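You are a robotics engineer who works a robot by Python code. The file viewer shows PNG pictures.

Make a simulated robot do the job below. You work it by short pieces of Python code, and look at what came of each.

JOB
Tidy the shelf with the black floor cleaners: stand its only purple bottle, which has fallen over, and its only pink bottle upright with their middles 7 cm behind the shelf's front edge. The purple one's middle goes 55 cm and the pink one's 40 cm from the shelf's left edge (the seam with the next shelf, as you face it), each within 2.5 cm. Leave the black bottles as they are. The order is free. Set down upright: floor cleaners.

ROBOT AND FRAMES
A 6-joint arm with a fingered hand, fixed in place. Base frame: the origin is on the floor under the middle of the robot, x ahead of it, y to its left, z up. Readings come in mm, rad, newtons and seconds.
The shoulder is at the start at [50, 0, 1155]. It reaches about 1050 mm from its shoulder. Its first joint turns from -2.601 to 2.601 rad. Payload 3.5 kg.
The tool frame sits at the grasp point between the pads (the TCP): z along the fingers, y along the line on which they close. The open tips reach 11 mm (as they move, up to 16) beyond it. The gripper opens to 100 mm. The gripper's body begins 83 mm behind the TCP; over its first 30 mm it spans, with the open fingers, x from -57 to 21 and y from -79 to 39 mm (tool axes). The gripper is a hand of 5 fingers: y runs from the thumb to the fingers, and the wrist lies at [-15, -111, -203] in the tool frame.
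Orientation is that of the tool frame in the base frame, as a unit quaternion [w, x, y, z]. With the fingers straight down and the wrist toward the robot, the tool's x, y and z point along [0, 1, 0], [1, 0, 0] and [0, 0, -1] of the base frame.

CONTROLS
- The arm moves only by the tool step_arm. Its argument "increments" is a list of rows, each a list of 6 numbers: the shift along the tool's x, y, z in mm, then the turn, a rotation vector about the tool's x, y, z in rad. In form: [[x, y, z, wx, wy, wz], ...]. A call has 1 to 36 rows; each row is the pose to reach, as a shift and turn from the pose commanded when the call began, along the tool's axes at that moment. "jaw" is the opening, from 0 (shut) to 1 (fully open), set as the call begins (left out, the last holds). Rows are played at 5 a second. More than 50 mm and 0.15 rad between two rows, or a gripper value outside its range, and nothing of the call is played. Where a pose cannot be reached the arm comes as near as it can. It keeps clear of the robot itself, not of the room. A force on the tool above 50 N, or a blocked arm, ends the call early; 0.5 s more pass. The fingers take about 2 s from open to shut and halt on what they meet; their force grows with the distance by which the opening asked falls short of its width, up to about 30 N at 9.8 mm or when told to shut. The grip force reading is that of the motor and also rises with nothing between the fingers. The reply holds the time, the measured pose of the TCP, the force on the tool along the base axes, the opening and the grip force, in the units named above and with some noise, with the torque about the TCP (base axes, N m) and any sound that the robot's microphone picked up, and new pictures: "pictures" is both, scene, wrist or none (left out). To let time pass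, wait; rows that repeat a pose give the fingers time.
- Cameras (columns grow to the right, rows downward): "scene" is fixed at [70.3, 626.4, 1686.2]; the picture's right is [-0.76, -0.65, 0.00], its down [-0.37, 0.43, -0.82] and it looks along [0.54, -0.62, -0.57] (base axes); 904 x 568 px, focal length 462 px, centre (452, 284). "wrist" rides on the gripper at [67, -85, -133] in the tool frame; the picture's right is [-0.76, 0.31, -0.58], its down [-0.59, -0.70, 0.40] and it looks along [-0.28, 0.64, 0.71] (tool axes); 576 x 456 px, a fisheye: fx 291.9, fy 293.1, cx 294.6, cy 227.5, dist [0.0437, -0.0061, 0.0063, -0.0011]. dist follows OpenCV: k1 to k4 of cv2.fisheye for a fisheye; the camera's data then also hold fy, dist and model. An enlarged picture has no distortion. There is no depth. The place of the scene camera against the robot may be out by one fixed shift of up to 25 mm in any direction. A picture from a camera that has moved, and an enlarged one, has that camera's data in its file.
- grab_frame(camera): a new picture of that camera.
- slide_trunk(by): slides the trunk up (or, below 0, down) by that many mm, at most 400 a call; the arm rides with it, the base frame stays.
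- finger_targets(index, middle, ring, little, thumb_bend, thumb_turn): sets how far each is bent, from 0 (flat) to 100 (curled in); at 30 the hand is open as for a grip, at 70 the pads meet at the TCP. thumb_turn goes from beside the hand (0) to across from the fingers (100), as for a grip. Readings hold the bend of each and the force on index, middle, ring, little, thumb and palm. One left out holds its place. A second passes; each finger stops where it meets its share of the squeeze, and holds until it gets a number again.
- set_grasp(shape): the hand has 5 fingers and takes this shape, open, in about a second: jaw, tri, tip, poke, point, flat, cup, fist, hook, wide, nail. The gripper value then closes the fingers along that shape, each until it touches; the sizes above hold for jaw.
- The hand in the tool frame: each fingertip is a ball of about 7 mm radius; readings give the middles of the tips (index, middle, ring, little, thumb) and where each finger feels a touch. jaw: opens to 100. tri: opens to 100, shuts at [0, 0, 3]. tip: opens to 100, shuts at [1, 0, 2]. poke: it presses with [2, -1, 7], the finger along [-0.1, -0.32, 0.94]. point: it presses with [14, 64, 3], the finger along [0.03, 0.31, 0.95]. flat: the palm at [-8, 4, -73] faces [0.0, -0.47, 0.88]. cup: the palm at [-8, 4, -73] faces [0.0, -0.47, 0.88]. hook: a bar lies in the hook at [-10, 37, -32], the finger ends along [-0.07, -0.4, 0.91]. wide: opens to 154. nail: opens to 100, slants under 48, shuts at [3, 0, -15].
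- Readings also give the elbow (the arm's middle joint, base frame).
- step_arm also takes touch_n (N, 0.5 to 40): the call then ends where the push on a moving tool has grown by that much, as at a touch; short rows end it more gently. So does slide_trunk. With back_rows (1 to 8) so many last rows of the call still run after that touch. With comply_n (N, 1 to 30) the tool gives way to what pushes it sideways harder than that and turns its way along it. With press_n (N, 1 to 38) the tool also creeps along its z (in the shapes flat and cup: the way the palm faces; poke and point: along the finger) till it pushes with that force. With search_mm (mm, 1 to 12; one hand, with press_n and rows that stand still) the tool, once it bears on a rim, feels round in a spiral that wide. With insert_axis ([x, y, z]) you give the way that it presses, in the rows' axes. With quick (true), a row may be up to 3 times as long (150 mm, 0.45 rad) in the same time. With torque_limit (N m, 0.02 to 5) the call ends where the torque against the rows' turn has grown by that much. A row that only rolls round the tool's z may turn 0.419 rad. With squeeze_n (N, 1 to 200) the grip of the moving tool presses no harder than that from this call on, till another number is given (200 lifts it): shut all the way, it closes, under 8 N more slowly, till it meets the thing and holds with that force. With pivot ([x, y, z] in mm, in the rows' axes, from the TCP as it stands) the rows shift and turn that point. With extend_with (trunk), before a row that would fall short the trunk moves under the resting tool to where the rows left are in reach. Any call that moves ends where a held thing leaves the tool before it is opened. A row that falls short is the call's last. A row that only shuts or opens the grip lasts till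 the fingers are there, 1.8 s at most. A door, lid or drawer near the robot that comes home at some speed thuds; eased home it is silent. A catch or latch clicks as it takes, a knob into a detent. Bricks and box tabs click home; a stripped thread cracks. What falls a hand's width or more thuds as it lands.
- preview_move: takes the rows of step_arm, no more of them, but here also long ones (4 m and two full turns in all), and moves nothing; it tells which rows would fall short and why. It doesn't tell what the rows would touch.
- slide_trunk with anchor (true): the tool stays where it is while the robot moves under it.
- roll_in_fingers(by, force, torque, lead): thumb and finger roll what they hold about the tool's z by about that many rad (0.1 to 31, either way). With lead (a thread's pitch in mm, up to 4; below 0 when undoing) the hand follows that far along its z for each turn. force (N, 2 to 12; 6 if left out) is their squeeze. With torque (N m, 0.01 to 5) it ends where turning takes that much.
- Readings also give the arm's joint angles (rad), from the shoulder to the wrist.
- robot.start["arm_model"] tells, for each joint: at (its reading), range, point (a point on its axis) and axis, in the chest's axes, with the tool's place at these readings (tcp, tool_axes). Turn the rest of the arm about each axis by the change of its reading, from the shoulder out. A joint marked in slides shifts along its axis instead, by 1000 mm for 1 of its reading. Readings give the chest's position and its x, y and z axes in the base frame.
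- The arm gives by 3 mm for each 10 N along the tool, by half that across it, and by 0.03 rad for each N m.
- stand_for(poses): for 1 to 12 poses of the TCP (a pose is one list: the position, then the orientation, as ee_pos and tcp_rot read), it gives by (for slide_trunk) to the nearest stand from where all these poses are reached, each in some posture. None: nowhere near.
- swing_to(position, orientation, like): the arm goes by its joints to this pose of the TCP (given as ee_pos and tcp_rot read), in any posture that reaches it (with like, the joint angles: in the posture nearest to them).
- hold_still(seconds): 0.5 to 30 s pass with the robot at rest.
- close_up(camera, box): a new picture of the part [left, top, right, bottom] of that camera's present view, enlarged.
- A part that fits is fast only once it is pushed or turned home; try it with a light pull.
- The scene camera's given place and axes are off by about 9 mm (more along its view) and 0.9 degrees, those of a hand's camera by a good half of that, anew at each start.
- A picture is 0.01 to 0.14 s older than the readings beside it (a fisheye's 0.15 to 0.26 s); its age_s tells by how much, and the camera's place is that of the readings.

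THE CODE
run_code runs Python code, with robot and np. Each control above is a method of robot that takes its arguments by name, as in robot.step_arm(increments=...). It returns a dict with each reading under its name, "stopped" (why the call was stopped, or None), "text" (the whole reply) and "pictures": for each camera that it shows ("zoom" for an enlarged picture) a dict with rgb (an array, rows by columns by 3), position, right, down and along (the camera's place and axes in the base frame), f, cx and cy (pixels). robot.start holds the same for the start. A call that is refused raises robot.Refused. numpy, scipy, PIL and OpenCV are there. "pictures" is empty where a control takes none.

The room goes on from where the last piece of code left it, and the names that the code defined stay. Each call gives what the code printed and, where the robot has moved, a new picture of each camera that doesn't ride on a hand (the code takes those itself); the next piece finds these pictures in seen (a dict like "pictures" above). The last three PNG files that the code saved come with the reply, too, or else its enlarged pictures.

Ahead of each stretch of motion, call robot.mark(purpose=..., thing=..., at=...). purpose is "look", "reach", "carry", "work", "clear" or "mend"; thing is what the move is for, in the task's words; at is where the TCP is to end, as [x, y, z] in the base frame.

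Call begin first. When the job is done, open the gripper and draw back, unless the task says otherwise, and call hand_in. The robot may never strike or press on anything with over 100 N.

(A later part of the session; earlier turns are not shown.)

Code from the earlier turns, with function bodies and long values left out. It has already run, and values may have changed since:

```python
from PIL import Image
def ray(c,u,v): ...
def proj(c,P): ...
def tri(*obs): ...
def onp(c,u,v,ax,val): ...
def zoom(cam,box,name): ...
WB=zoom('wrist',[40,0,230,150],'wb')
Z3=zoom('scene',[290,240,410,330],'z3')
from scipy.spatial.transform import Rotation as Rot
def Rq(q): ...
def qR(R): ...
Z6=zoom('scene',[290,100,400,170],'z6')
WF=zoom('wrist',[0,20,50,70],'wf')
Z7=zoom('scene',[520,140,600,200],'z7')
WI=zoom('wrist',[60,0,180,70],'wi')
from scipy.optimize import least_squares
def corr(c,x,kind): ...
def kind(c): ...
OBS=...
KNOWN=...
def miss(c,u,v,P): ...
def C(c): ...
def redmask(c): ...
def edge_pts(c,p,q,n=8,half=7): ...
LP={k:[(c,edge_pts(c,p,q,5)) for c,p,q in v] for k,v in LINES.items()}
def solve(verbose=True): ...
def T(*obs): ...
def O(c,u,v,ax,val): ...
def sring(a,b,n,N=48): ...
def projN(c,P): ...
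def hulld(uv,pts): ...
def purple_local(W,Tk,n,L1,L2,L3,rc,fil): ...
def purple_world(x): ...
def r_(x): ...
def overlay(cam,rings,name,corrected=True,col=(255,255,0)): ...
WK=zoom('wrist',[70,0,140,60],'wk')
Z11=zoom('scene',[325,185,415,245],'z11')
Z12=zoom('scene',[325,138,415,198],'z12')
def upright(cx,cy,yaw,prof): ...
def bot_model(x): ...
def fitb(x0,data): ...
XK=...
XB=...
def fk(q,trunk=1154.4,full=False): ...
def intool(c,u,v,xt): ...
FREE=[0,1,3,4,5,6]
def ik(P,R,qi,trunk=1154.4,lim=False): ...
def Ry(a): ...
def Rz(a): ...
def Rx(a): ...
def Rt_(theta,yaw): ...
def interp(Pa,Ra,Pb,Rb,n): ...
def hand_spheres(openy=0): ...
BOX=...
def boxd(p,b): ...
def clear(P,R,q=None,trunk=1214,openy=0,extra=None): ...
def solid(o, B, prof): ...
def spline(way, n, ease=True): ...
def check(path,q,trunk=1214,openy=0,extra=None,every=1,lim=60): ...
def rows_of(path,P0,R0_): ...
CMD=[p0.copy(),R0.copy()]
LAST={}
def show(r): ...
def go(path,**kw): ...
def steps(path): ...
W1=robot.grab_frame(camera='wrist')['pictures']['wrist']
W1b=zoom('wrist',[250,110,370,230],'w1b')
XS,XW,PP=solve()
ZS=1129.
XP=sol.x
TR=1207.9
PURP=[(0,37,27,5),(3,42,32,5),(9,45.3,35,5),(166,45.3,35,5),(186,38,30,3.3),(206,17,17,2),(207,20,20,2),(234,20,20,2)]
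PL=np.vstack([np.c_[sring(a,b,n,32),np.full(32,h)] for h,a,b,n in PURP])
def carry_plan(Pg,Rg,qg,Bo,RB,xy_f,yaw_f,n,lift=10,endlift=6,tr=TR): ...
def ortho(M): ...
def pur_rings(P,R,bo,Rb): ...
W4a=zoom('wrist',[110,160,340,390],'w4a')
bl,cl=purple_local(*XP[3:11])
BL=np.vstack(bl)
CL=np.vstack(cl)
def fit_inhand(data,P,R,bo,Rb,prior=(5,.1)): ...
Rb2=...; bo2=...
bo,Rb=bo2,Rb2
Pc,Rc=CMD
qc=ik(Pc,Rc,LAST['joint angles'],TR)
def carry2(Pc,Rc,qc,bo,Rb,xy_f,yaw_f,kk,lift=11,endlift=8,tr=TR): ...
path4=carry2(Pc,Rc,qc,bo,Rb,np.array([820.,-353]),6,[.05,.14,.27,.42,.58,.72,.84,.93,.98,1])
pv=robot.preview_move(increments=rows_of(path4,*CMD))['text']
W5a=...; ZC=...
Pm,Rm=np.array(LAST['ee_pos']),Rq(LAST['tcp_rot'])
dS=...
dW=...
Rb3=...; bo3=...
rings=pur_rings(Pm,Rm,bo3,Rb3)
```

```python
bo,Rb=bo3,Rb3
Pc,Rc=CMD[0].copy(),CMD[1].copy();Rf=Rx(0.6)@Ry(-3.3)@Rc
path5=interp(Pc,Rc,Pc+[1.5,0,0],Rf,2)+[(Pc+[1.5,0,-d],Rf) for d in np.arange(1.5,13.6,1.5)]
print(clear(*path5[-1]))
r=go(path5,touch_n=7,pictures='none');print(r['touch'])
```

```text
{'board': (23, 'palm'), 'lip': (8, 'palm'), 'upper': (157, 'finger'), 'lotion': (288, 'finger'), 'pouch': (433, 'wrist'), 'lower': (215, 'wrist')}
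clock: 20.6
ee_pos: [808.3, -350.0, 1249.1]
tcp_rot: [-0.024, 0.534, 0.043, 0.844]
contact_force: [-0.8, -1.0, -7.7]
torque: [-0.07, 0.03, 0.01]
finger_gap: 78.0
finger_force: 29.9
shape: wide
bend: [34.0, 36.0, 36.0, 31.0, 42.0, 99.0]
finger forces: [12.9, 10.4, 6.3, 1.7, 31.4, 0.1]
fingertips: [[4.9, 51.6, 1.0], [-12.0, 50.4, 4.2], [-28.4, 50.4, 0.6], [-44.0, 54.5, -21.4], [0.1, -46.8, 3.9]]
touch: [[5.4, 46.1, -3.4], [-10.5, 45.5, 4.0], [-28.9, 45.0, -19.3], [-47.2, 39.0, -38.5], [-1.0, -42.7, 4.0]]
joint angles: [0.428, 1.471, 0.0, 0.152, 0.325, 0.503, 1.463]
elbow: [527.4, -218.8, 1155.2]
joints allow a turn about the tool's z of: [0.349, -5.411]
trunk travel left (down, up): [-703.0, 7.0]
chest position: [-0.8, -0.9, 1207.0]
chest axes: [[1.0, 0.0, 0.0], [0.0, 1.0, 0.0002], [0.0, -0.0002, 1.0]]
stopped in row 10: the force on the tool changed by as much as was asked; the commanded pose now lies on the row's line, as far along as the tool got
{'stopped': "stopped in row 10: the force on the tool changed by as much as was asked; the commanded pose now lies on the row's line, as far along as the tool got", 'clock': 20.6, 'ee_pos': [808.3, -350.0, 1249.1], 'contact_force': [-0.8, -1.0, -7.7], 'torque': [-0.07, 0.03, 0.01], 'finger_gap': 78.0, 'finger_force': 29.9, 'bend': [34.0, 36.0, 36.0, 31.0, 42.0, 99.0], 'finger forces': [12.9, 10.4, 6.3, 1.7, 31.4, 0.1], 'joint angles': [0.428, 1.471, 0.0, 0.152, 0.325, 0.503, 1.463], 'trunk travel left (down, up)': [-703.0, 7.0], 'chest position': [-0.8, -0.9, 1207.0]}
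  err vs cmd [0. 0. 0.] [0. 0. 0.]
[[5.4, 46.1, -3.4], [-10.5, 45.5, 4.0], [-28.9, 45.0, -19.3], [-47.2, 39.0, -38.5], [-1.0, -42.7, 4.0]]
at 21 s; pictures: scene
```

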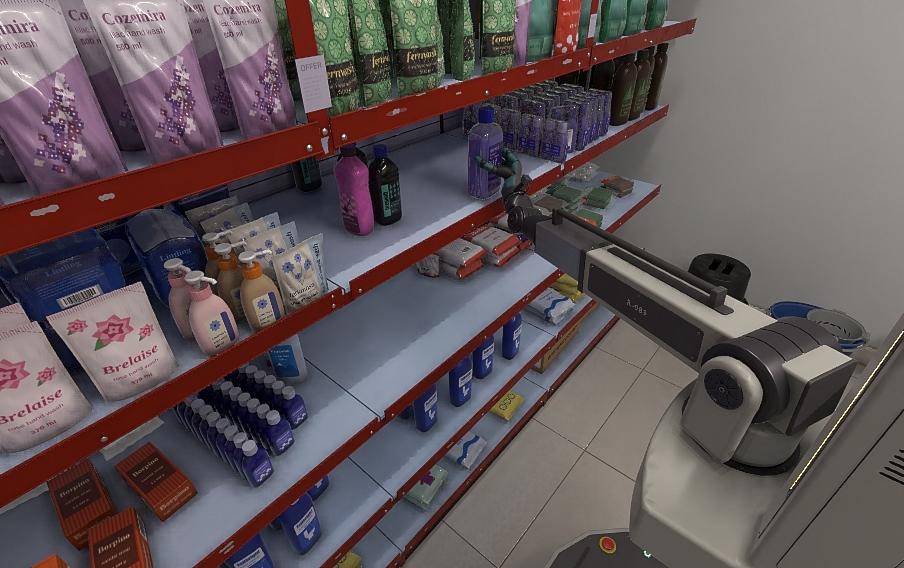

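```python
ZC=zoom('scene',[420,100,530,205],'zc');W6a=zoom('wrist',[110,160,340,390],'w6a')
Pm,Rm=np.array(LAST['ee_pos']),Rq(LAST['tcp_rot'])
rings=pur_rings(Pm,Rm,bo,Rb);overlay(ZC,rings,'zc');overlay(W6a,rings,'w6a')
M=Rm@Rb;print('bottom',(Pm+Rm@bo).round(1),'axis',np.degrees(M[:2,2]).round(1))
XK=fitb(XK,[(0,Z11,[(195,335),(210,410),(228,440),(280,465),(340,483),(385,487),(430,472),(475,443),(490,415),(489,350)]),
 (0,WK,[(125,200),(140,255),(160,283),(210,315),(250,338),(285,343)]),
 (1,Z12,[(108,300),(120,265),(160,218),(360,215),(415,268),(437,305)]),(1,WF,[(404,250),(412,232),(430,215),(515,275),(533,315)]),
 (2,Z12,[(168,95),(172,140),(180,168),(240,183),(300,173),(318,120),(310,70),(270,56)]),(2,WF,[(430,155),(434,195),(455,220),(490,240),(498,215)])])
XB=fitb(XB,[(0,Z11,[(495,348),(540,378),(590,388),(640,380),(710,350),(745,325),(753,295),(749,220)]),
 (0,WK,[(305,385),(325,425),(370,462),(420,497),(465,512),(505,500),(520,480),(526,410)]),
 (1,Z12,[(437,280),(460,235),(670,222),(705,262),(721,300)]),(1,WI,[(400,125),(420,175),(255,65)]),
 (2,Z12,[(483,90),(490,160),(510,183),(560,188),(610,175),(619,140),(612,78),(550,60)]),(2,WB,[(290,20),(292,55),(320,82),(343,85),(347,48),(320,20)])])
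```

```text
bottom [ 822.3 -352.1 1126.8] axis [0.3 0.2]
88.38189522650477 {'cx': 919.941, 'cy': 21.987, 'yaw': 0.062, 'W': 66.743, 'T': 50.994, 'n': 5.419, 'H': 219.052, 'rc': 16.611, 'hs': 164.65}
37.62998757303169 {'cx': 907.988, 'cy': -61.429, 'yaw': 1.596, 'W': 65.916, 'T': 52.706, 'n': 4.959, 'H': 196.917, 'rc': 15.65, 'hs': 142.33}
at 21 s; pictures: zc.png, w6a.png
```

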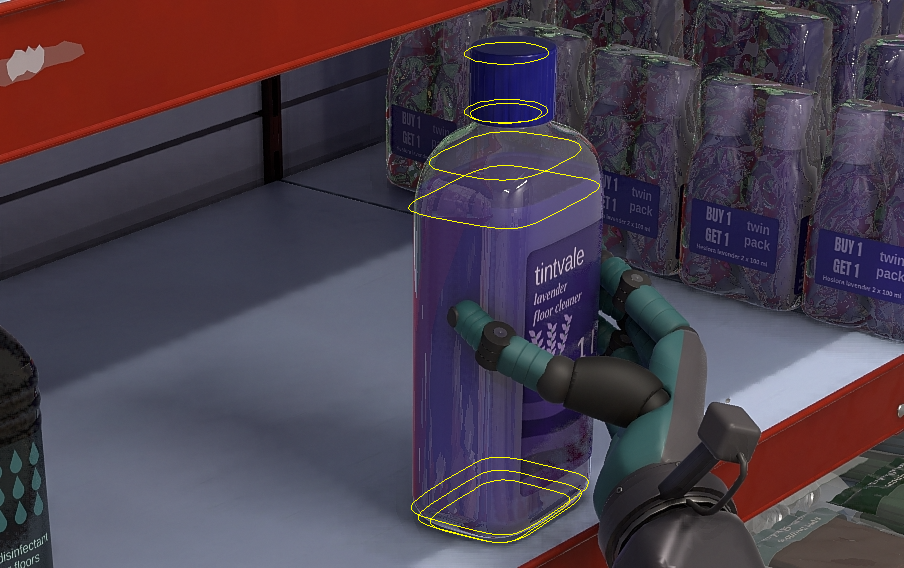

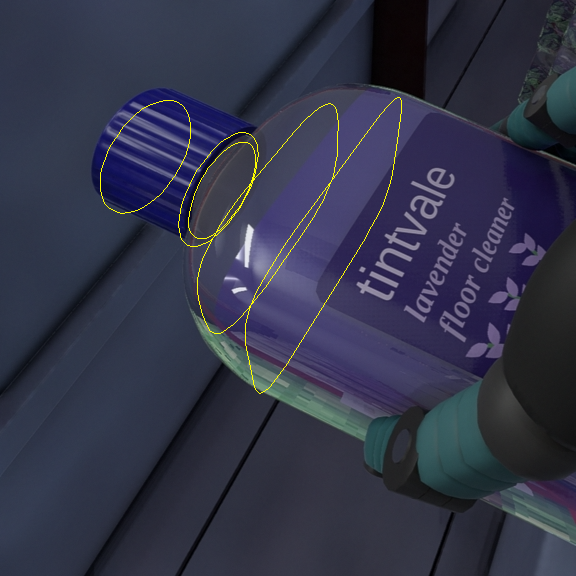

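```python
def upB(yaw): return Rz(yaw).T
fpur2=solid(np.array([821,-353,ZS]),upB(96),PURP)
PINK=[(0,28,20,4.5),(7,35,25.5,4.5),(165,35,25.5,4.5),(191,15,15,2),(193,16.6,16.6,2),(218,16.6,16.6,2)]
BLK=[(0,28,21,4.5),(7,34,27,4.5),(142,34,27,4.5),(155,29,24,3),(171,14,14,2),(173,16,16,2),(197,16,16,2)]
PK=np.array([920,20,ZS]);fpk=solid(PK,upB(4),PINK);fbl=solid(np.array([908,-63,ZS]),upB(91),BLK)
Pc,Rc=CMD[0].copy(),CMD[1].copy();qc=np.array(LAST['joint angles'])
back=Rz(6)@np.array([-1,0,0.])
Rk=Rt_(105,4);Pk=PK+[-3,0,204]
Pr=Pc+back*72+[0,0,14]
path6=spline([(0,Pc,Rc),(1,Pr,Ry(2)@Rc)],5)
q=check(path6,qc,TR,openy=14,extra={'purple':fpur2},lim=40)
Pp=Pk+Rz(4)@[-95,0,0]
path7=spline([(0,)+path6[-1],(.35,np.array([738,-240,1292.]),Rt_(110,6)),(.72,np.array([768,-45,1326.]),Rt_(106,4)),(1,Pp,Rk)],14)
q=check(path7,q,TR,openy=5,extra={'purple':fpur2,'black':fbl,'pink':fpk},every=2,lim=50)
path8=spline([(0,Pp,Rk),(1,Pk,Rk)],6)
q=check(path8,q,TR,openy=-17,extra={'black':fbl,'pink':fpk},lim=50)
print(robot.preview_move(increments=rows_of(path6+path7+path8,*CMD))['text'])
```

```text
0 [ 798. -351. 1251.] [0.433 1.472 0.143 0.316 0.498 1.468] {'board': (34, 'palm'), 'lip': (19, 'palm'), 'purple': (5, 'finger')}
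1 [ 782. -353. 1254.] [0.448 1.477 0.128 0.292 0.482 1.488] {'lip': (29, 'palm'), 'purple': (16, 'finger')}
2 [ 763. -355. 1258.] [0.465 1.483 0.11  0.262 0.463 1.516] {'purple': (27, 'finger')}
3 [ 747. -356. 1261.] [0.482 1.489 0.095 0.232 0.446 1.544] {}
4 [ 737. -358. 1263.] [0.492 1.493 0.086 0.212 0.436 1.562] {}
0 [ 737. -349. 1266.] [0.479 1.5   0.081 0.242 0.424 1.533] {'purple': (37, 'finger')}
2 [ 737. -314. 1275.] [0.423 1.525 0.063 0.392 0.39  1.38 ] {'purple': (29, 'finger')}
4 [ 738. -254. 1289.] [0.319 1.563 0.039 0.698 0.383 1.056] {'purple': (26, 'finger')}
6 [ 745. -159. 1307.] [0.13  1.614 0.022 1.105 0.49  0.595] {}
8 [ 764.  -57. 1324.] [-0.079  1.658  0.04   1.319  0.679  0.316] {}
10 [ 788.  -11. 1331.] [-0.16   1.669  0.069  1.363  0.752  0.249] {}
12 [ 814.   10. 1333.] [-0.189  1.67   0.098  1.374  0.779  0.23 ] {}
13 [ 822.   13. 1333.] [-0.192  1.669  0.107  1.374  0.782  0.23 ] {}
0 [ 832.   14. 1333.] [-0.19   1.668  0.117  1.372  0.78   0.233] {'black': (46, 'finger'), 'pink': (46, 'finger')}
1 [ 849.   15. 1333.] [-0.186  1.665  0.133  1.369  0.778  0.238] {'upper': (42, 'cam'), 'black': (34, 'finger'), 'pink': (32, 'finger')}
2 [ 870.   17. 1333.] [-0.183  1.662  0.154  1.366  0.775  0.243] {'upper': (34, 'cam'), 'black': (21, 'finger'), 'pink': (18, 'finger')}
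3 [ 890.   18. 1333.] [-0.179  1.659  0.174  1.363  0.772  0.248] {'upper': (33, 'cam'), 'black': (10, 'finger'), 'pink': (10, 'finger')}
4 [ 907.   19. 1333.] [-0.176  1.657  0.191  1.36   0.769  0.252] {'upper': (33, 'cam'), 'pouch': (49, 'wrist'), 'black': (7, 'finger'), 'pink': (4, 'finger')}
5 [ 917.   20. 1333.] [-0.175  1.656  0.201  1.359  0.768  0.254] {'upper': (33, 'cam'), 'pouch': (43, 'wrist'), 'black': (7, 'finger'), 'pink': (-1, 'finger')}
every row is in reach
fingertips at the last pose, as now bent (base frame): [[919.0, -35.0, 1340.0], [926.0, -32.0, 1324.0], [927.0, -33.0, 1307.0], [910.0, -37.0, 1287.0], [916.0, 65.0, 1336.0]]
at 21 s; pictures: scene
```

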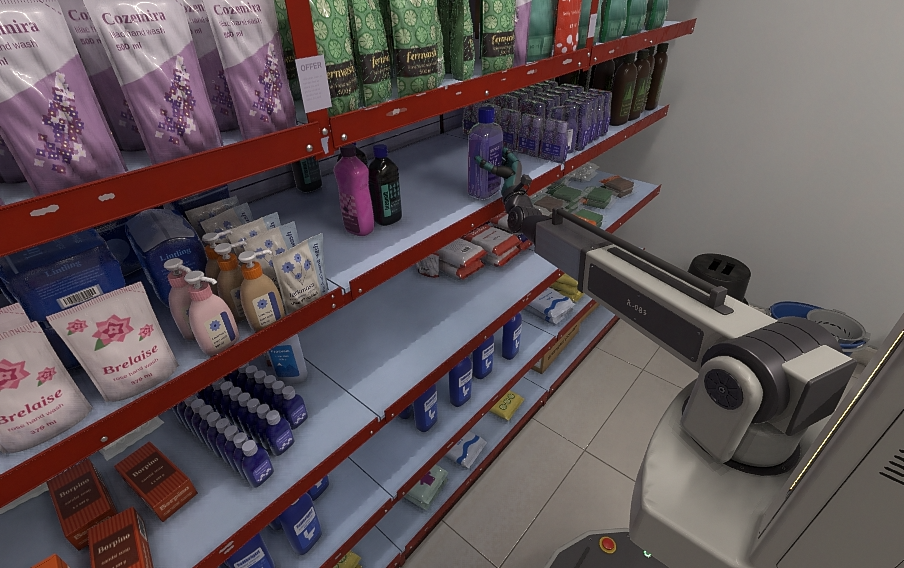

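```python
robot.mark(purpose='clear',thing='purple bottle',at=Pr.round(0).tolist())
r=go([(Pc,Rc)]+path6,jaw=0.8,pictures='none')
assert r['stopped'] is None and r['finger_gap']>110
robot.mark(purpose='reach',thing='pink bottle',at=Pk.round(0).tolist())
print(steps(path7))
r=go(path7+[path7[-1]],jaw=0.45,pictures='none');print(r['fingertips'])
W7=robot.grab_frame(camera='wrist')['pictures']['wrist']
rings=sum(bot_model(XK),[])+sum(bot_model(XB),[]);overlay(W7,rings,'w7')
W7a=zoom('wrist',[130,130,380,380],'w7a')
ZD=zoom('scene',[320,100,530,250],'zd')
```

```text
{'stopped': None, 'clock': 24.1, 'ee_pos': [735.6, -359.6, 1264.2], 'contact_force': [0.5, 0.0, 0.5], 'torque': [0.02, 0.01, 0.02], 'finger_gap': 123.4, 'finger_force': 0.1, 'bend': [24.0, 24.0, 22.0, 16.0, 0.0, 100.0], 'finger forces': [0.0, 0.0, 0.1, 0.1, 0.1, 0.0], 'joint angles': [0.497, 1.496, 0.0, 0.087, 0.201, 0.431, 1.576], 'trunk travel left (down, up)': [-703.0, 7.0], 'chest position': [-1.4, -0.3, 1208.5]}
  err vs cmd [-1.1 -2.1  1.1] [ 0.07  0.07 -0.01]
(np.float64(58.41199138596246), 0.023705791039160276)
Traceback (most recent call last):
  File "code34", line 7, in <module>
    r=go(path7+[path7[-1]],jaw=0.45,pictures='none');print(r['fingertips'])
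  File "code18", line 9, in go
    r=robot.step_arm(increments=rows,**kw)
Refused: row 7 steps farther than a row can; nothing moved
at 24 s; pictures: scene
```

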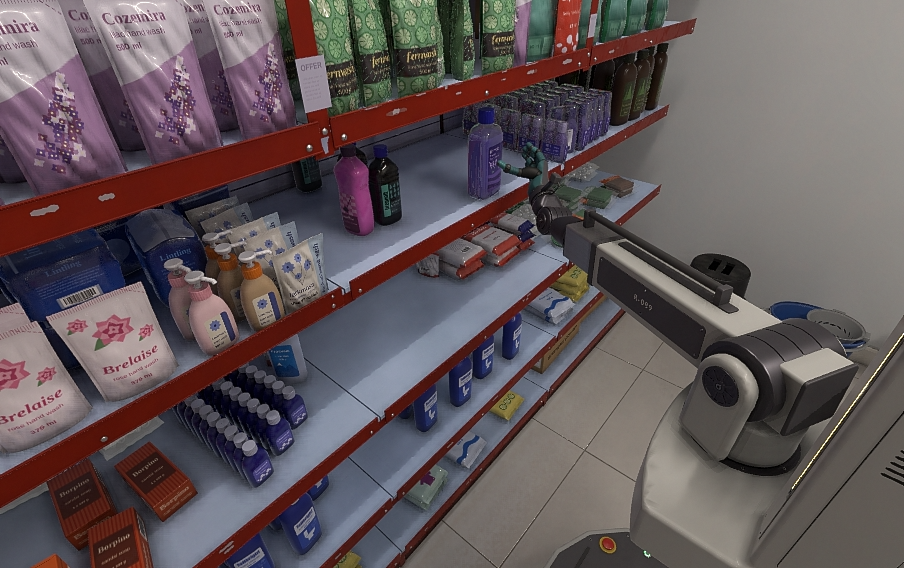

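```python
WP1=robot.grab_frame(camera='wrist')['pictures']['wrist'];WP1a=zoom('wrist',[120,150,440,400],'wp1a')
path7=spline([(0,)+path6[-1],(.33,np.array([738,-240,1292.]),Rt_(110,6)),(.74,np.array([768,-45,1326.]),Rt_(106,4)),(1,Pp,Rk)],17)
print(steps(path7));assert steps(path7)[0]<49
r=go(path7+[path7[-1]],jaw=0.45,pictures='none');print(r['fingertips'])
W7=robot.grab_frame(camera='wrist')['pictures']['wrist']
rings=sum(bot_model(XK),[])+sum(bot_model(XB),[]);overlay(W7,rings,'w7')
W7a=zoom('wrist',[130,130,380,380],'w7a')
ZD=zoom('scene',[320,100,530,250],'zd')
```

```text
(np.float64(43.01137963763544), 0.01780642227851149)
{'stopped': None, 'clock': 28.9, 'ee_pos': [820.6, 10.1, 1334.0], 'contact_force': [-0.6, -0.3, 0.4], 'torque': [0.0, 0.0, 0.02], 'finger_gap': 69.0, 'finger_force': 0.1, 'bend': [43.0, 42.0, 42.0, 43.0, 42.0, 99.0], 'finger forces': [0.0, 0.1, 0.1, 0.0, 0.0, 0.0], 'joint angles': [-0.185, 1.672, 0.0, 0.105, 1.379, 0.775, 0.232], 'trunk travel left (down, up)': [-703.0, 7.0], 'chest position': [-1.6, 1.4, 1208.9]}
  err vs cmd [-1.6 -3.3  1. ] [ 0.28 -0.2   0.12]
[[5.7, 42.1, 2.2], [-10.8, 41.8, 4.2], [-26.8, 41.9, 1.0], [-42.6, 42.5, -15.4], [-0.1, -42.8, 3.3]]
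at 29 s; pictures: scene, w7.png, w7a.png, zd.png
```

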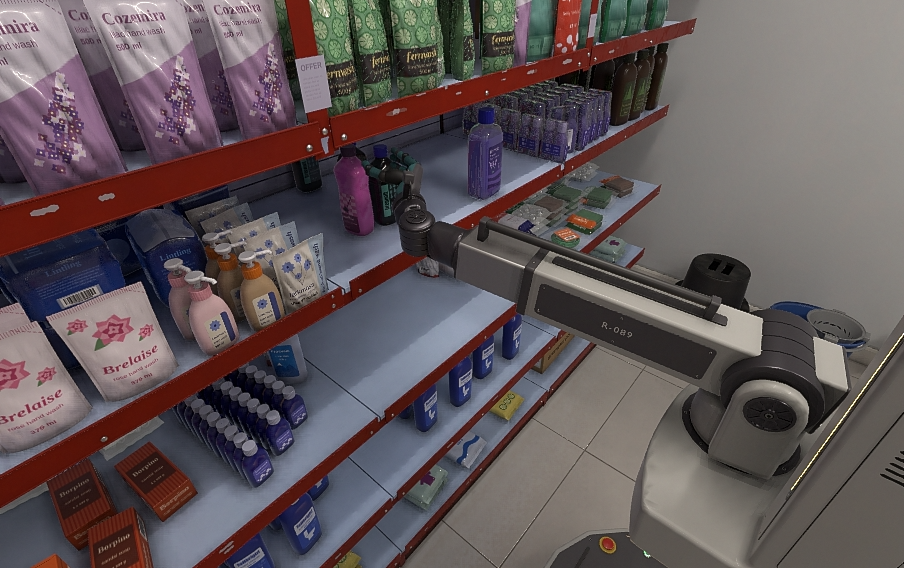

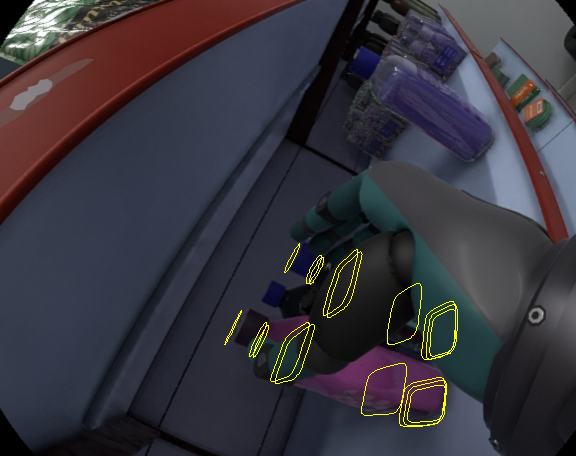

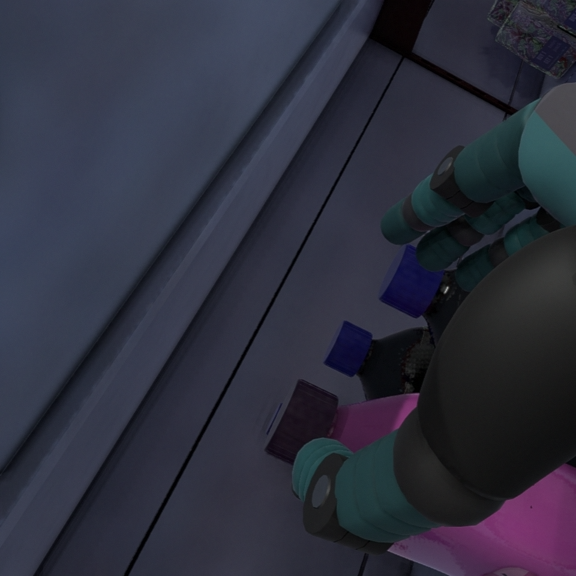

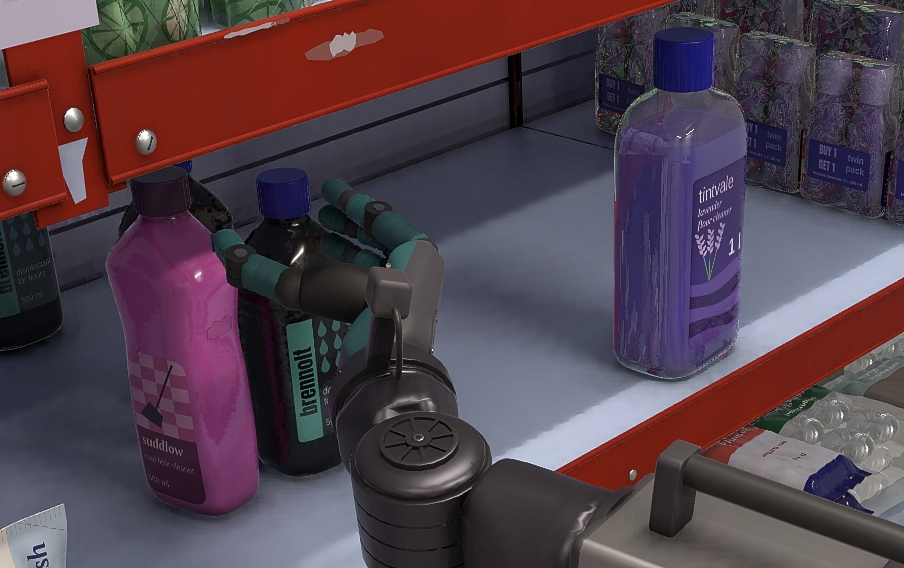

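```python
W7b=zoom('wrist',[220,230,340,360],'w7b')
W7c=zoom('wrist',[340,20,576,256],'w7c')
ZE=zoom('scene',[335,135,435,205],'ze')
W7d=zoom('wrist',[0,40,120,160],'w7d')
P7,R7,FT7=np.array(LAST['ee_pos']),Rq(LAST['tcp_rot']),np.array(LAST['fingertips'])
```

```text
at 29 s; pictures: w7c.png, ze.png, w7d.png
```

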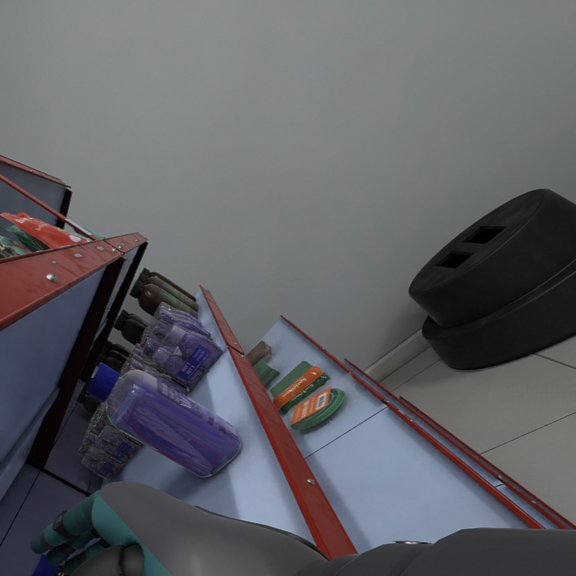

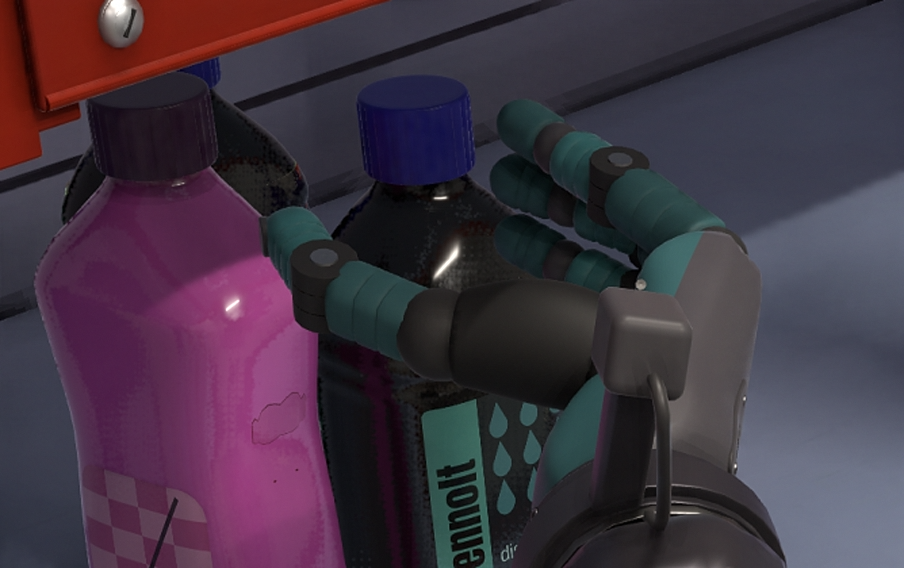

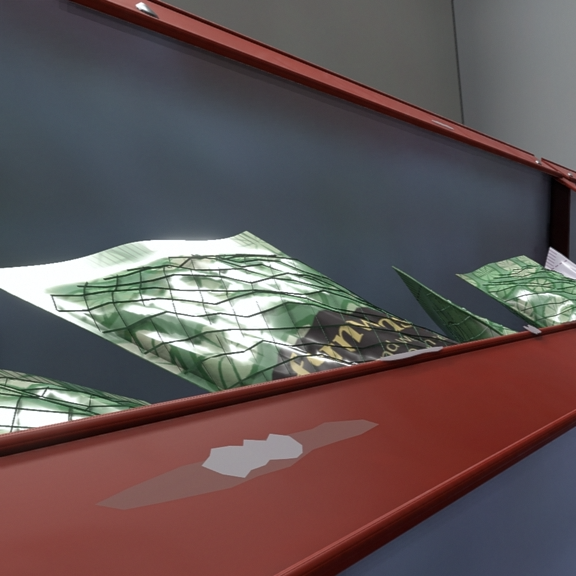

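View /workdir/runs/start0/w7b.png

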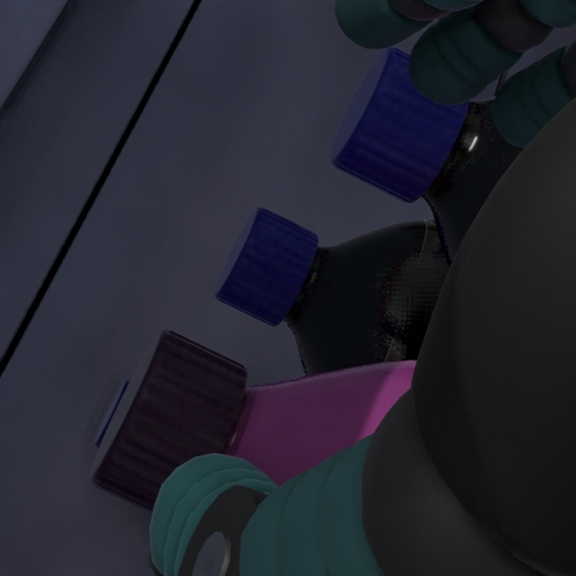

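```python
OBS['K']=[(Z6,738,376),(ZE,413,92),(WB,321,27),(W7b,362,105)]
OBS['PK']=[(Z6,474,374),(ZE,148,92),(W7b,128,406)]
OBS['B'].append((W7c,311,481));OBS['F'].append((W7c,51,277))
OBS['ST']=[(ZD,343,44),(W7d,252,455),(Z6,867,95)]
OBS['PC']=[(ZD,683,35),(W7c,94,378)]
KNOWN+= [(P7+R7@FT7[0],[(ZE,521,122,1.2),(W7a,398,226,1.2)]),(P7+R7@FT7[1],[(ZE,514,177,1.2),(W7a,434,253,1.2)]),(P7+R7@FT7[2],[(ZE,518,238,1.2)]),(P7+R7@FT7[4],[(ZE,291,232,1.2)])]
LP['top'].append((W7c,edge_pts(W7c,(236,366),(314,538),5,half=5)))
def vkey(c): return tuple(np.round(np.array(c['position'])/8).astype(int))
def solve2():
    names=list(OBS);init=[]
    for n in names:
        if n in PP: init+=list(PP[n])
        else: init+=list(T(*OBS[n])[0])
    views=sorted({vkey(o[0]) for v in OBS.values() for o in v if kind(o[0])=='w'});nv=len(views);lab=[];o0=15+6*nv
    def res(x):
        lab.clear();xs,xw=x[:6],x[6:12];yaw=x[12];L=x[13:15];V={v:x[15+6*i:21+6*i] for i,v in enumerate(views)}
        P={n:x[o0+3*i:o0+3+3*i] for i,n in enumerate(names)};r=[]
        def add(l,v):
            v=list(np.atleast_1d(v));r.extend(v);lab.extend([l]*len(v))
        add('ps',xs[:3]/14);add('rs',xs[3:]/0.009);add('pw',xw[:3]/3);add('rw',xw[3:]/0.005)
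        for v in views:
            k=2.5 if v==vkey(W1) else 1
            add('v',V[v][:3]/(.7*k));add('vr',V[v][3:]/(.0015*k))
        cache={}
        def cc(c):
            if id(c) not in cache: cache[id(c)]=corr(c,xs,'s') if kind(c)=='s' else corr(c,xw+V[vkey(c)],'w')
            return cache[id(c)]
        for n in names:
            for c,u,v in OBS[n]:
                e,Ln=miss(cc(c),u,v,P[n]);add(n,e/(0.4+0.0006*Ln))
        for Pk_,ob in KNOWN:
            for c,u,v,sg in ob:
                e,Ln=miss(cc(c),u,v,Pk_);add('tip'+kind(c),e/sg)
        t=np.array([-np.sin(yaw),np.cos(yaw),0]);nn=np.array([np.cos(yaw),np.sin(yaw),0]);Q=np.array([L[0],0,L[1]])
        for c,e in LP['top']:
            for u,v in e[[0,-1]]:
                o,d=ray(cc(c),u,v);m=np.cross(d,t);m/=np.linalg.norm(m);add('top',((Q-o)@m*np.sign(m[2]+1e-9 if abs(m[2])>.3 else m[0])+2)/1.0)
        add('h',[(P['A'][2]-P['B'][2])/1.,(P['C'][2]-P['B'][2])/1.,(P['D'][2]-P['E'][2])/1])
        add('n',[(P['A']-P['B'])@nn/.7,(P['C']-P['B'])@nn/.7,(P['FL']-P['F'])@nn/.7,(P['FR']-P['F'])@nn/.7,(P['G']-P['F'])@nn/2,(P['H']-P['F'])@nn/2,(P['ST']-P['F'])@nn/2])
        return np.array(r)
    x0=np.r_[XS,XW,0,750,1141,np.zeros(6*nv),init]
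    sol=least_squares(res,x0,loss='soft_l1',f_scale=1.5,x_scale=np.r_[[1]*3,[.001]*3,[1]*3,[.001]*4,1,1,([1]*3+[.001]*3)*nv,np.ones(len(init))],max_nfev=25)
    x=sol.x;r=res(x)
    print('cost',sol.cost,len(r),'scene',x[:3].round(1),np.degrees(x[3:6]).round(2),'wrist',x[6:9].round(1),np.degrees(x[9:12]).round(2),'yaw',np.degrees(x[12]),'lip',x[13:15])
    for i,v in enumerate(views): print(v,x[15+6*i:18+6*i].round(1),np.degrees(x[18+6*i:21+6*i]).round(2))
    print([(l,round(float(v),1)) for l,v in zip(lab,r) if abs(v)>2])
    P={n:x[o0+3*i:o0+3+3*i] for i,n in enumerate(names)}
    for n in names: print(n,P[n].round(1))
    return x[:6],x[6:12],P
XS,XW,PP=solve2()
for z in (1122,1125,1128,1131):
    print(z,'seam scene',O(Z3,420,308,2,z),O(Z3,312,247,2,z),'wrist',O(WF,30,302,2,z),O(WF,420,353,2,z),'right',O(Z7,480,224,2,z),O(W1b,262,193,2,z))
```

```text
cost 26.562710825609383 261 scene [ 7.3  0.  -7.9] [ 1.04 -0.26  0.34] wrist [ 2.1 -1.  -2.9] [0.18 0.19 0.24] yaw -0.03877002464640027 lip [ 753.30776696 1138.11259085]
(np.int64(58), np.int64(-54), np.int64(190)) [-0.2 -0.2 -0.3] [-0.01  0.    0.01]
(np.int64(84), np.int64(-40), np.int64(169)) [ 1.3  0.7 -0.4] [ 0.66  0.07 -0.94]
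(np.int64(84), np.int64(10), np.int64(170)) [0.1 0.1 0.2] [-0.02  0.    0.07]
[('rs', 2.0), ('vr', 3.1), ('vr', -4.4), ('K', -2.6)]
A [ 751.2  161.9 1107.1]
B [ 750.7 -216.  1107.2]
C [ 750.3 -648.  1106.9]
D [ 752.6 -663.3 1139.3]
E [ 752.7  182.3 1139.5]
F [ 726.4 -230.4 1435.9]
FL [ 726.6  162.1 1435.6]
FR [ 726.1 -645.6 1435.1]
G [ 726.1 -575.6 1452.1]
H [ 726.5 -402.6 1452.3]
I1 [ 747.4 -562.9 1490.3]
I2 [ 740.5 -577.9 1478.4]
I3 [ 737.1 -592.9 1501.9]
K [ 912.3  -67.4 1321.6]
BR [1296.3 -708.5 1122.3]
D2 [ 752.  -687.9 1140. ]
C2 [ 749.8 -739.7 1107.4]
stem [ 845.4 -403.7 1197.8]
one [ 856.7 -433.4 1198.1]
PK [ 921.8   17.  1341.7]
ST [ 726.6   41.  1452.2]
PC [ 820.6 -353.3 1360.4]
1122 seam scene [ 762.1  191.1 1122. ] [ 818.8  192.4 1122. ] wrist [ 771.6  203.3 1122. ] [1041.4  203.3 1122. ] right [ 773.6 -715.2 1122. ] [ 764.  -700.9 1122. ]
1125 seam scene [ 758.4  193.5 1125. ] [ 814.8  194.7 1125. ] wrist [ 769.3  198.5 1125. ] [1037.1  198.5 1125. ] right [ 769.9 -708.  1125. ] [ 762.8 -696.  1125. ]
1128 seam scene [ 754.7  195.8 1128. ] [ 810.8  197.  1128. ] wrist [ 767.   193.8 1128. ] [1032.8  193.7 1128. ] right [ 766.1 -700.7 1128. ] [ 761.5 -691.2 1128. ]
1131 seam scene [ 751.   198.2 1131. ] [ 806.8  199.4 1131. ] wrist [ 764.7  189.  1131. ] [1028.5  189.  1131. ] right [ 762.4 -693.5 1131. ] [ 760.3 -686.3 1131. ]
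at 29 s; pictures: none, as the robot has not moved
```

```python
ZS=1126.5
CMD[0]=P7.copy()
PK=np.array([921.5,17,ZS]);PINK=[(0,28,20,4.5),(7,35,25.5,4.5),(163,35,25.5,4.5),(188,15,15,2),(190,16.6,16.6,2),(215,16.6,16.6,2)]
fpk=solid(PK,upB(4),PINK);fbl=solid(np.array([912,-67,ZS]),upB(91),BLK)
Pk=np.array([918.5,16.8,1329.5])
path8=spline([(0,CMD[0],CMD[1]),(.5,np.array([870,14,1330.]),Rk),(1,Pk,Rk)],8)
q=check(path8,np.array(LAST['joint angles']),TR,openy=-17,extra={'black':fbl,'pink':fpk},lim=30,every=2)
r=go(path8+[path8[-1]],jaw=0.41,pictures='none');print(r['fingertips'])
W8a=zoom('wrist',[170,160,370,400],'w8a')
ZE=zoom('scene',[320,125,430,205],'ze')
```

```text
0 [ 828.   11. 1333.] [-0.186  1.669  0.112  1.373  0.776  0.233] {}
2 [ 854.   13. 1331.] [-0.181  1.661  0.137  1.364  0.773  0.245] {}
4 [ 886.   15. 1330.] [-0.176  1.655  0.169  1.358  0.769  0.255] {'black': (14, 'finger'), 'pink': (13, 'finger')}
6 [ 912.   16. 1330.] [-0.171  1.651  0.194  1.354  0.765  0.261] {'black': (8, 'finger'), 'pink': (3, 'finger')}
7 [ 918.   17. 1330.] [-0.17   1.65   0.201  1.353  0.764  0.263] {'black': (8, 'finger'), 'pink': (0, 'finger')}
{'stopped': None, 'clock': 30.8, 'ee_pos': [919.4, 16.2, 1330.1], 'contact_force': [-0.4, 0.7, -0.4], 'torque': [-0.04, 0.04, 0.0], 'finger_gap': 63.9, 'finger_force': 0.1, 'bend': [44.0, 45.0, 45.0, 45.0, 45.0, 100.0], 'finger forces': [0.0, 0.0, 0.1, 0.0, 0.0, 0.0], 'joint angles': [-0.168, 1.651, 0.0, 0.202, 1.356, 0.763, 0.265], 'trunk travel left (down, up)': [-703.0, 7.0], 'chest position': [-1.3, 1.4, 1208.9]}
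  err vs cmd [ 0.9 -0.6  0.6] [ 0.28 -0.2   0.12]
[[6.3, 39.8, 4.6], [-11.3, 38.4, 4.1], [-27.0, 38.9, 0.1], [-41.4, 40.1, -15.3], [0.5, -38.7, 3.2]]
at 31 s; pictures: scene, w8a.png, ze.png
```

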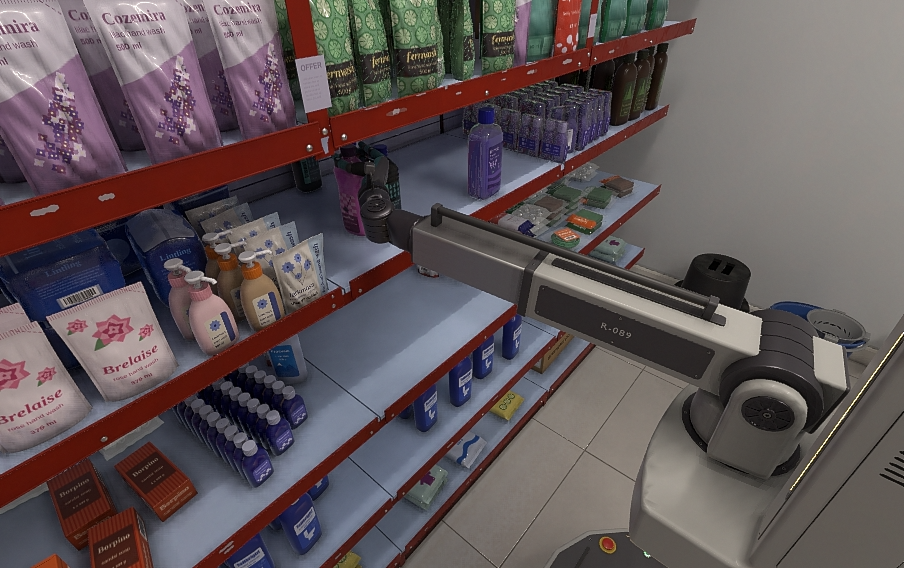

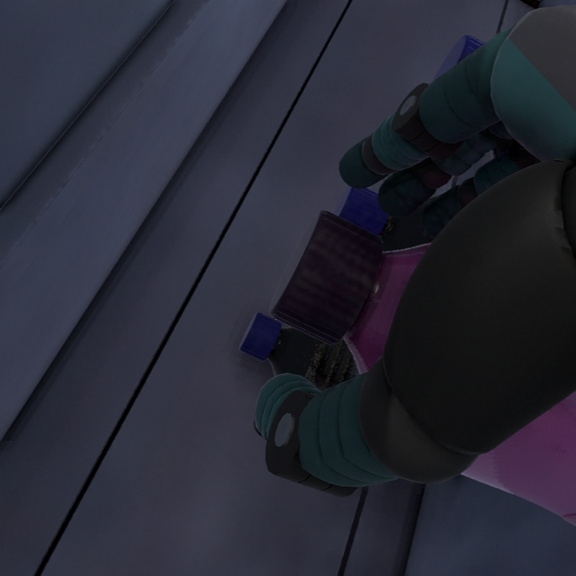

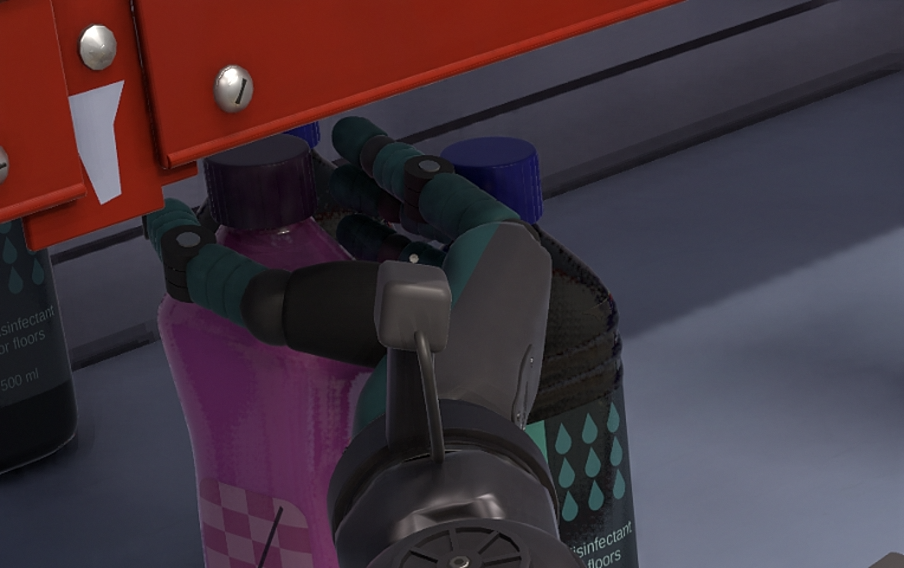

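```python
Pm,Rm=np.array(LAST['ee_pos']),Rq(LAST['tcp_rot'])
pc,e=T((W8a,297,263),(ZE,256,152));print('cap top',pc,e,'cap middle in tool',(Rm.T@(pc-[0,0,12.5]-Pm)).round(1))
r=robot.finger_targets(index=70,middle=70,thumb_bend=70);show(r);print(r['fingertips'],r.get('touch'))
W9a=zoom('wrist',[170,160,370,400],'w9a')
ZE=zoom('scene',[310,125,430,245],'ze')
```

```text
cap top [ 918.7   20.4 1342.4] [0.5, 0.5] cap middle in tool [-0.1 -4.2 -0.4]
{'stopped': None, 'clock': 32.1, 'ee_pos': [919.4, 16.4, 1329.9], 'contact_force': [0.7, -0.4, 0.6], 'torque': [-0.13, 0.04, 0.05], 'finger_gap': 26.7, 'finger_force': 19.1, 'bend': [51.0, 52.0, 45.0, 43.0, 72.0, 100.0], 'finger forces': [8.2, 7.7, 0.0, 3.6, 19.1, 0.1], 'joint angles': [-0.168, 1.651, 0.0, 0.202, 1.353, 0.761, 0.264], 'trunk travel left (down, up)': [-703.0, 7.0], 'chest position': [-1.2, 1.4, 1208.9]}
  err vs cmd [ 0.9 -0.4  0.4] [ 0.12 -0.04  0.1 ]
[[8.1, 28.7, 5.3], [-12.1, 25.4, 8.3], [-27.0, 38.9, 0.1], [-42.9, 42.5, -14.4], [1.4, -13.1, 4.7]] [[7.9, 25.3, 3.4], [-12.2, 22.4, 7.0], None, [-44.3, 28.8, -33.2], [1.0, -8.2, 5.5]]
at 32 s; pictures: scene, w9a.png, ze.png
```

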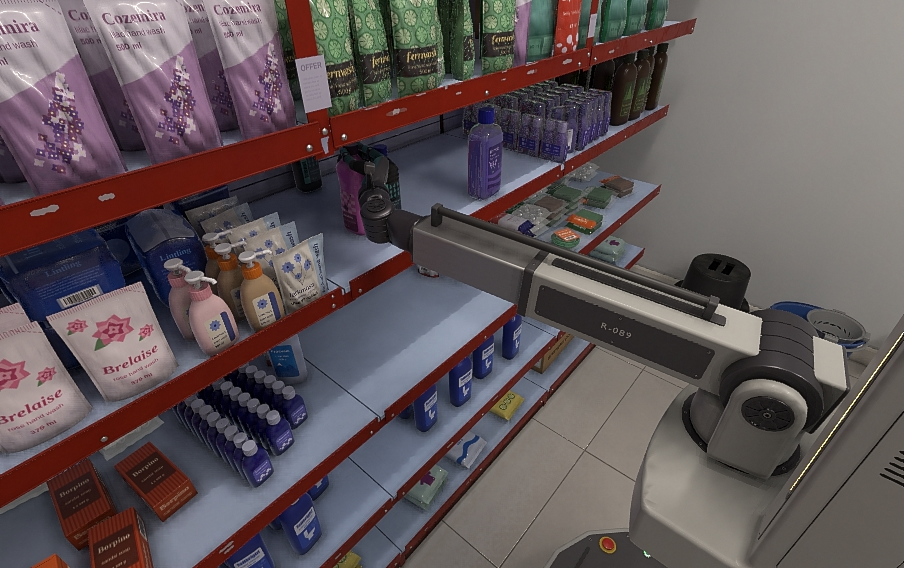

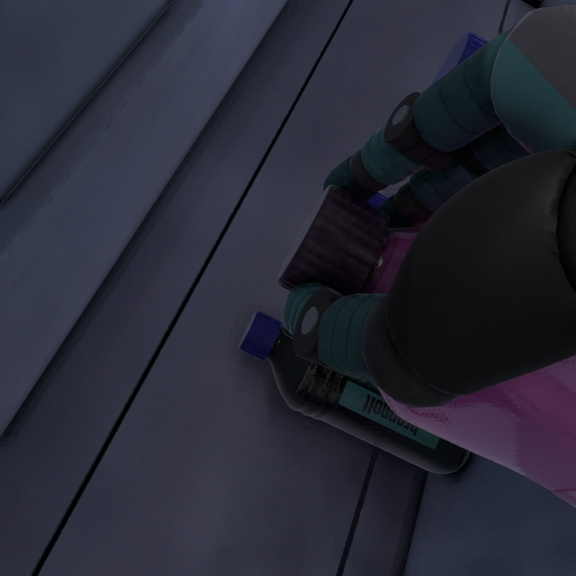

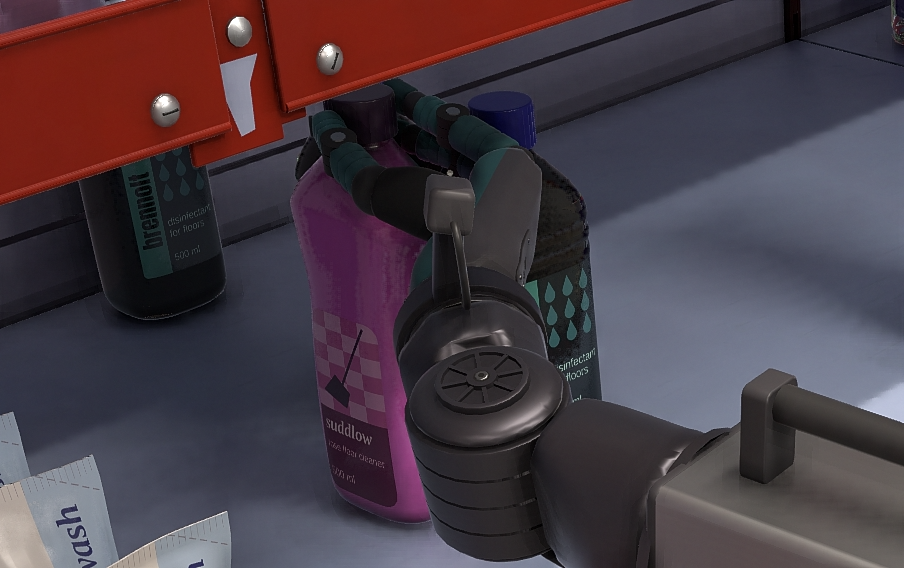

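```python
XK=fitb(XK,[(0,Z11,[(195,335),(210,410),(228,440),(280,465),(340,483),(385,487),(430,472),(475,443),(490,415),(489,350)]),
 (0,WK,[(125,200),(140,255),(160,283),(210,315),(250,338),(285,343)]),
 (1,Z12,[(108,300),(120,265),(160,218),(360,215),(415,268),(437,305)]),(1,WF,[(404,250),(412,232),(430,215),(515,275),(533,315)]),
 (2,Z12,[(168,95),(172,140),(180,168),(240,183),(300,173),(318,120),(310,70),(270,56)]),(2,WF,[(430,155),(434,195),(455,220),(490,240),(498,215)]),
 (2,W7b,[(164,330),(205,345),(243,365),(92,480),(135,503),(125,398)]),(2,W8a,[(322,211),(352,223),(380,238),(271,311),(300,328),(328,341),(294,258)])])
mk=[np.vstack(k)-[XK[0],XK[1],ZS] for k in bot_model(XK)]
def fit_pink(data,o,M,prior=(8,.12)):
    def mkp(x): return o+x[:3],Rot.from_rotvec(x[3:]).as_matrix()@M
    def f(x):
        oo,MM=mkp(x);r=[]
        for i,cam,pts in data:
            cc=C(cam);Wp=mk[i]@MM.T+oo;sc=np.linalg.norm(Wp.mean(0)-cc['position'])/cc['f'];r+=list(hulld(projN(cc,Wp),pts)*sc)
        return np.r_[r,x[:3]/prior[0],x[3:]/prior[1]]
    sol=least_squares(f,np.zeros(6),x_scale=[1,1,1,.01,.01,.01]);oo,MM=mkp(sol.x)
    print('cost',round(sol.cost,1),'bottom',oo.round(1),'lean',np.degrees(MM[:2,2]).round(1),'yaw',np.degrees(np.arctan2(MM[1,0],MM[0,0])).round(1),'lowest',(mk[0]@MM.T+oo)[:,2].min().round(1));return oo,MM
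ok,Mk=fit_pink([(0,ZE,[(323,450),(332,490),(345,505),(385,519),(420,523)]),(1,ZE,[(291,205),(298,187),(318,163)]),(2,ZE,[(324,100),(345,88),(385,86),(396,115),(395,138),(372,147)]),
  (2,W9a,[(331,185),(360,197),(386,211),(279,281),(302,229)])],np.array([XK[0],XK[1],ZS]),np.eye(3))
def pink_rings(o,M): return [r_@M.T+o for k in mk for r_ in k.reshape(-1,48,3)]
overlay(ZE,pink_rings(ok,Mk),'o1');overlay(W9a,pink_rings(ok,Mk),'o2')
```

```text
67.24988848068489 {'cx': 924.746, 'cy': 16.41, 'yaw': 0.104, 'W': 68.206, 'T': 51.983, 'n': 4.959, 'H': 217.456, 'rc': 16.483, 'hs': 163.743}
cost 13.5 bottom [ 932.2   11.9 1124.8] lean [-1.3 -1.5] yaw 0.2 lowest 1123.8
at 32 s; pictures: o1.png, o2.png
```

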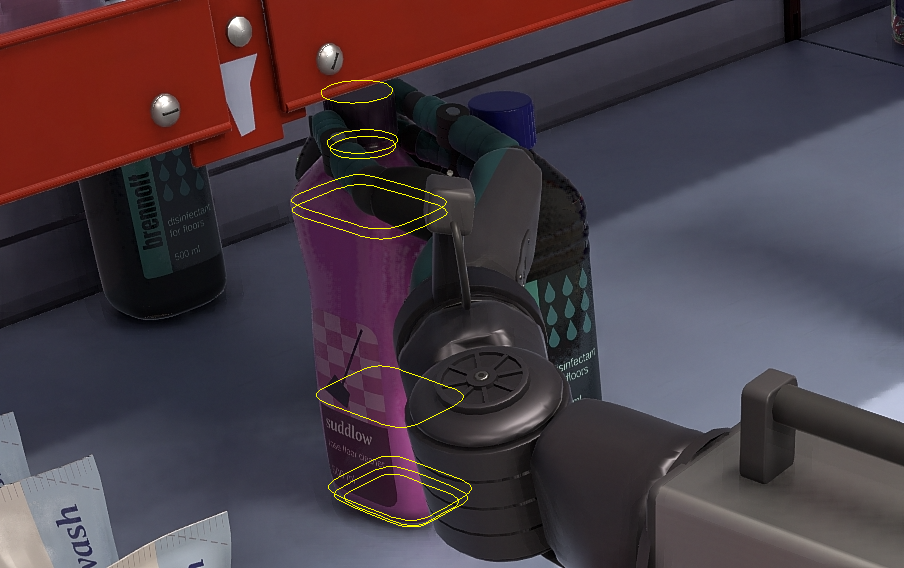

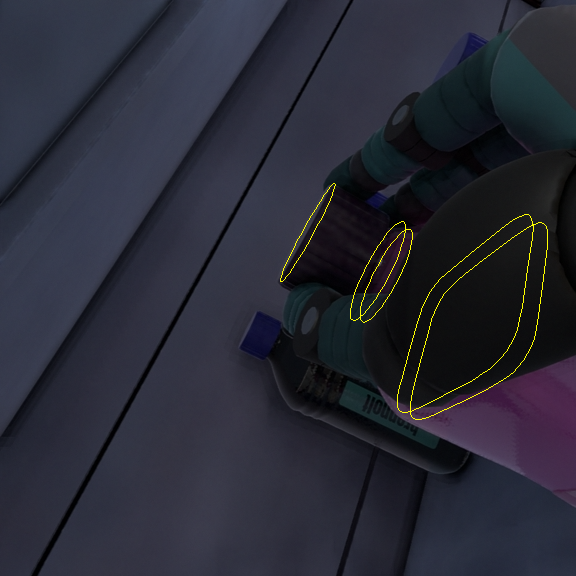

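```python
Pm,Rm=np.array(LAST['ee_pos']),Rq(LAST['tcp_rot'])
ok_t,Mk_t=Rm.T@(ok-Pm),Rm.T@Mk
robot.mark(purpose='carry',thing='pink bottle',at=[816,-195,1330])
Pc,Rc=CMD[0].copy(),CMD[1].copy()
path9=[(Pc+d,Rc) for d in np.array([[0,1,3],[0,3,7],[-3,5,11],[-9,5,13],[-14,5,14]])]
r=go(path9+[path9[-1]],pictures='none');print(r['fingertips'],r['touch'])
W10a=zoom('wrist',[170,160,370,400],'w10a')
ZE=zoom('scene',[310,125,430,245],'ze')
Pm,Rm=np.array(LAST['ee_pos']),Rq(LAST['tcp_rot'])
overlay(ZE,pink_rings(Pm+Rm@ok_t,Rm@Mk_t),'o1')
```

```text
{'stopped': None, 'clock': 34.2, 'ee_pos': [903.9, 22.4, 1345.5], 'contact_force': [-0.3, 0.7, -4.6], 'torque': [0.04, 0.06, -0.02], 'finger_gap': 26.7, 'finger_force': 20.2, 'bend': [51.0, 52.0, 45.0, 43.0, 73.0, 100.0], 'finger forces': [8.6, 8.3, 0.0, 3.5, 19.2, 0.0], 'joint angles': [-0.18, 1.676, 0.0, 0.188, 1.384, 0.77, 0.227], 'trunk travel left (down, up)': [-703.0, 7.0], 'chest position': [-0.5, 2.2, 1207.5]}
  err vs cmd [-0.6  0.6  2. ] [ 0.28 -0.03  0.12]
[[7.5, 28.4, 5.6], [-12.8, 26.8, 7.6], [-27.0, 38.9, 0.1], [-42.9, 42.5, -14.4], [0.3, -12.1, 4.7]] [[7.9, 25.0, 3.8], [-10.6, 23.5, 7.4], None, [-44.4, 30.0, -32.5], [2.2, -8.4, 4.9]]
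at 34 s; pictures: scene, w10a.png, ze.png, o1.png
```

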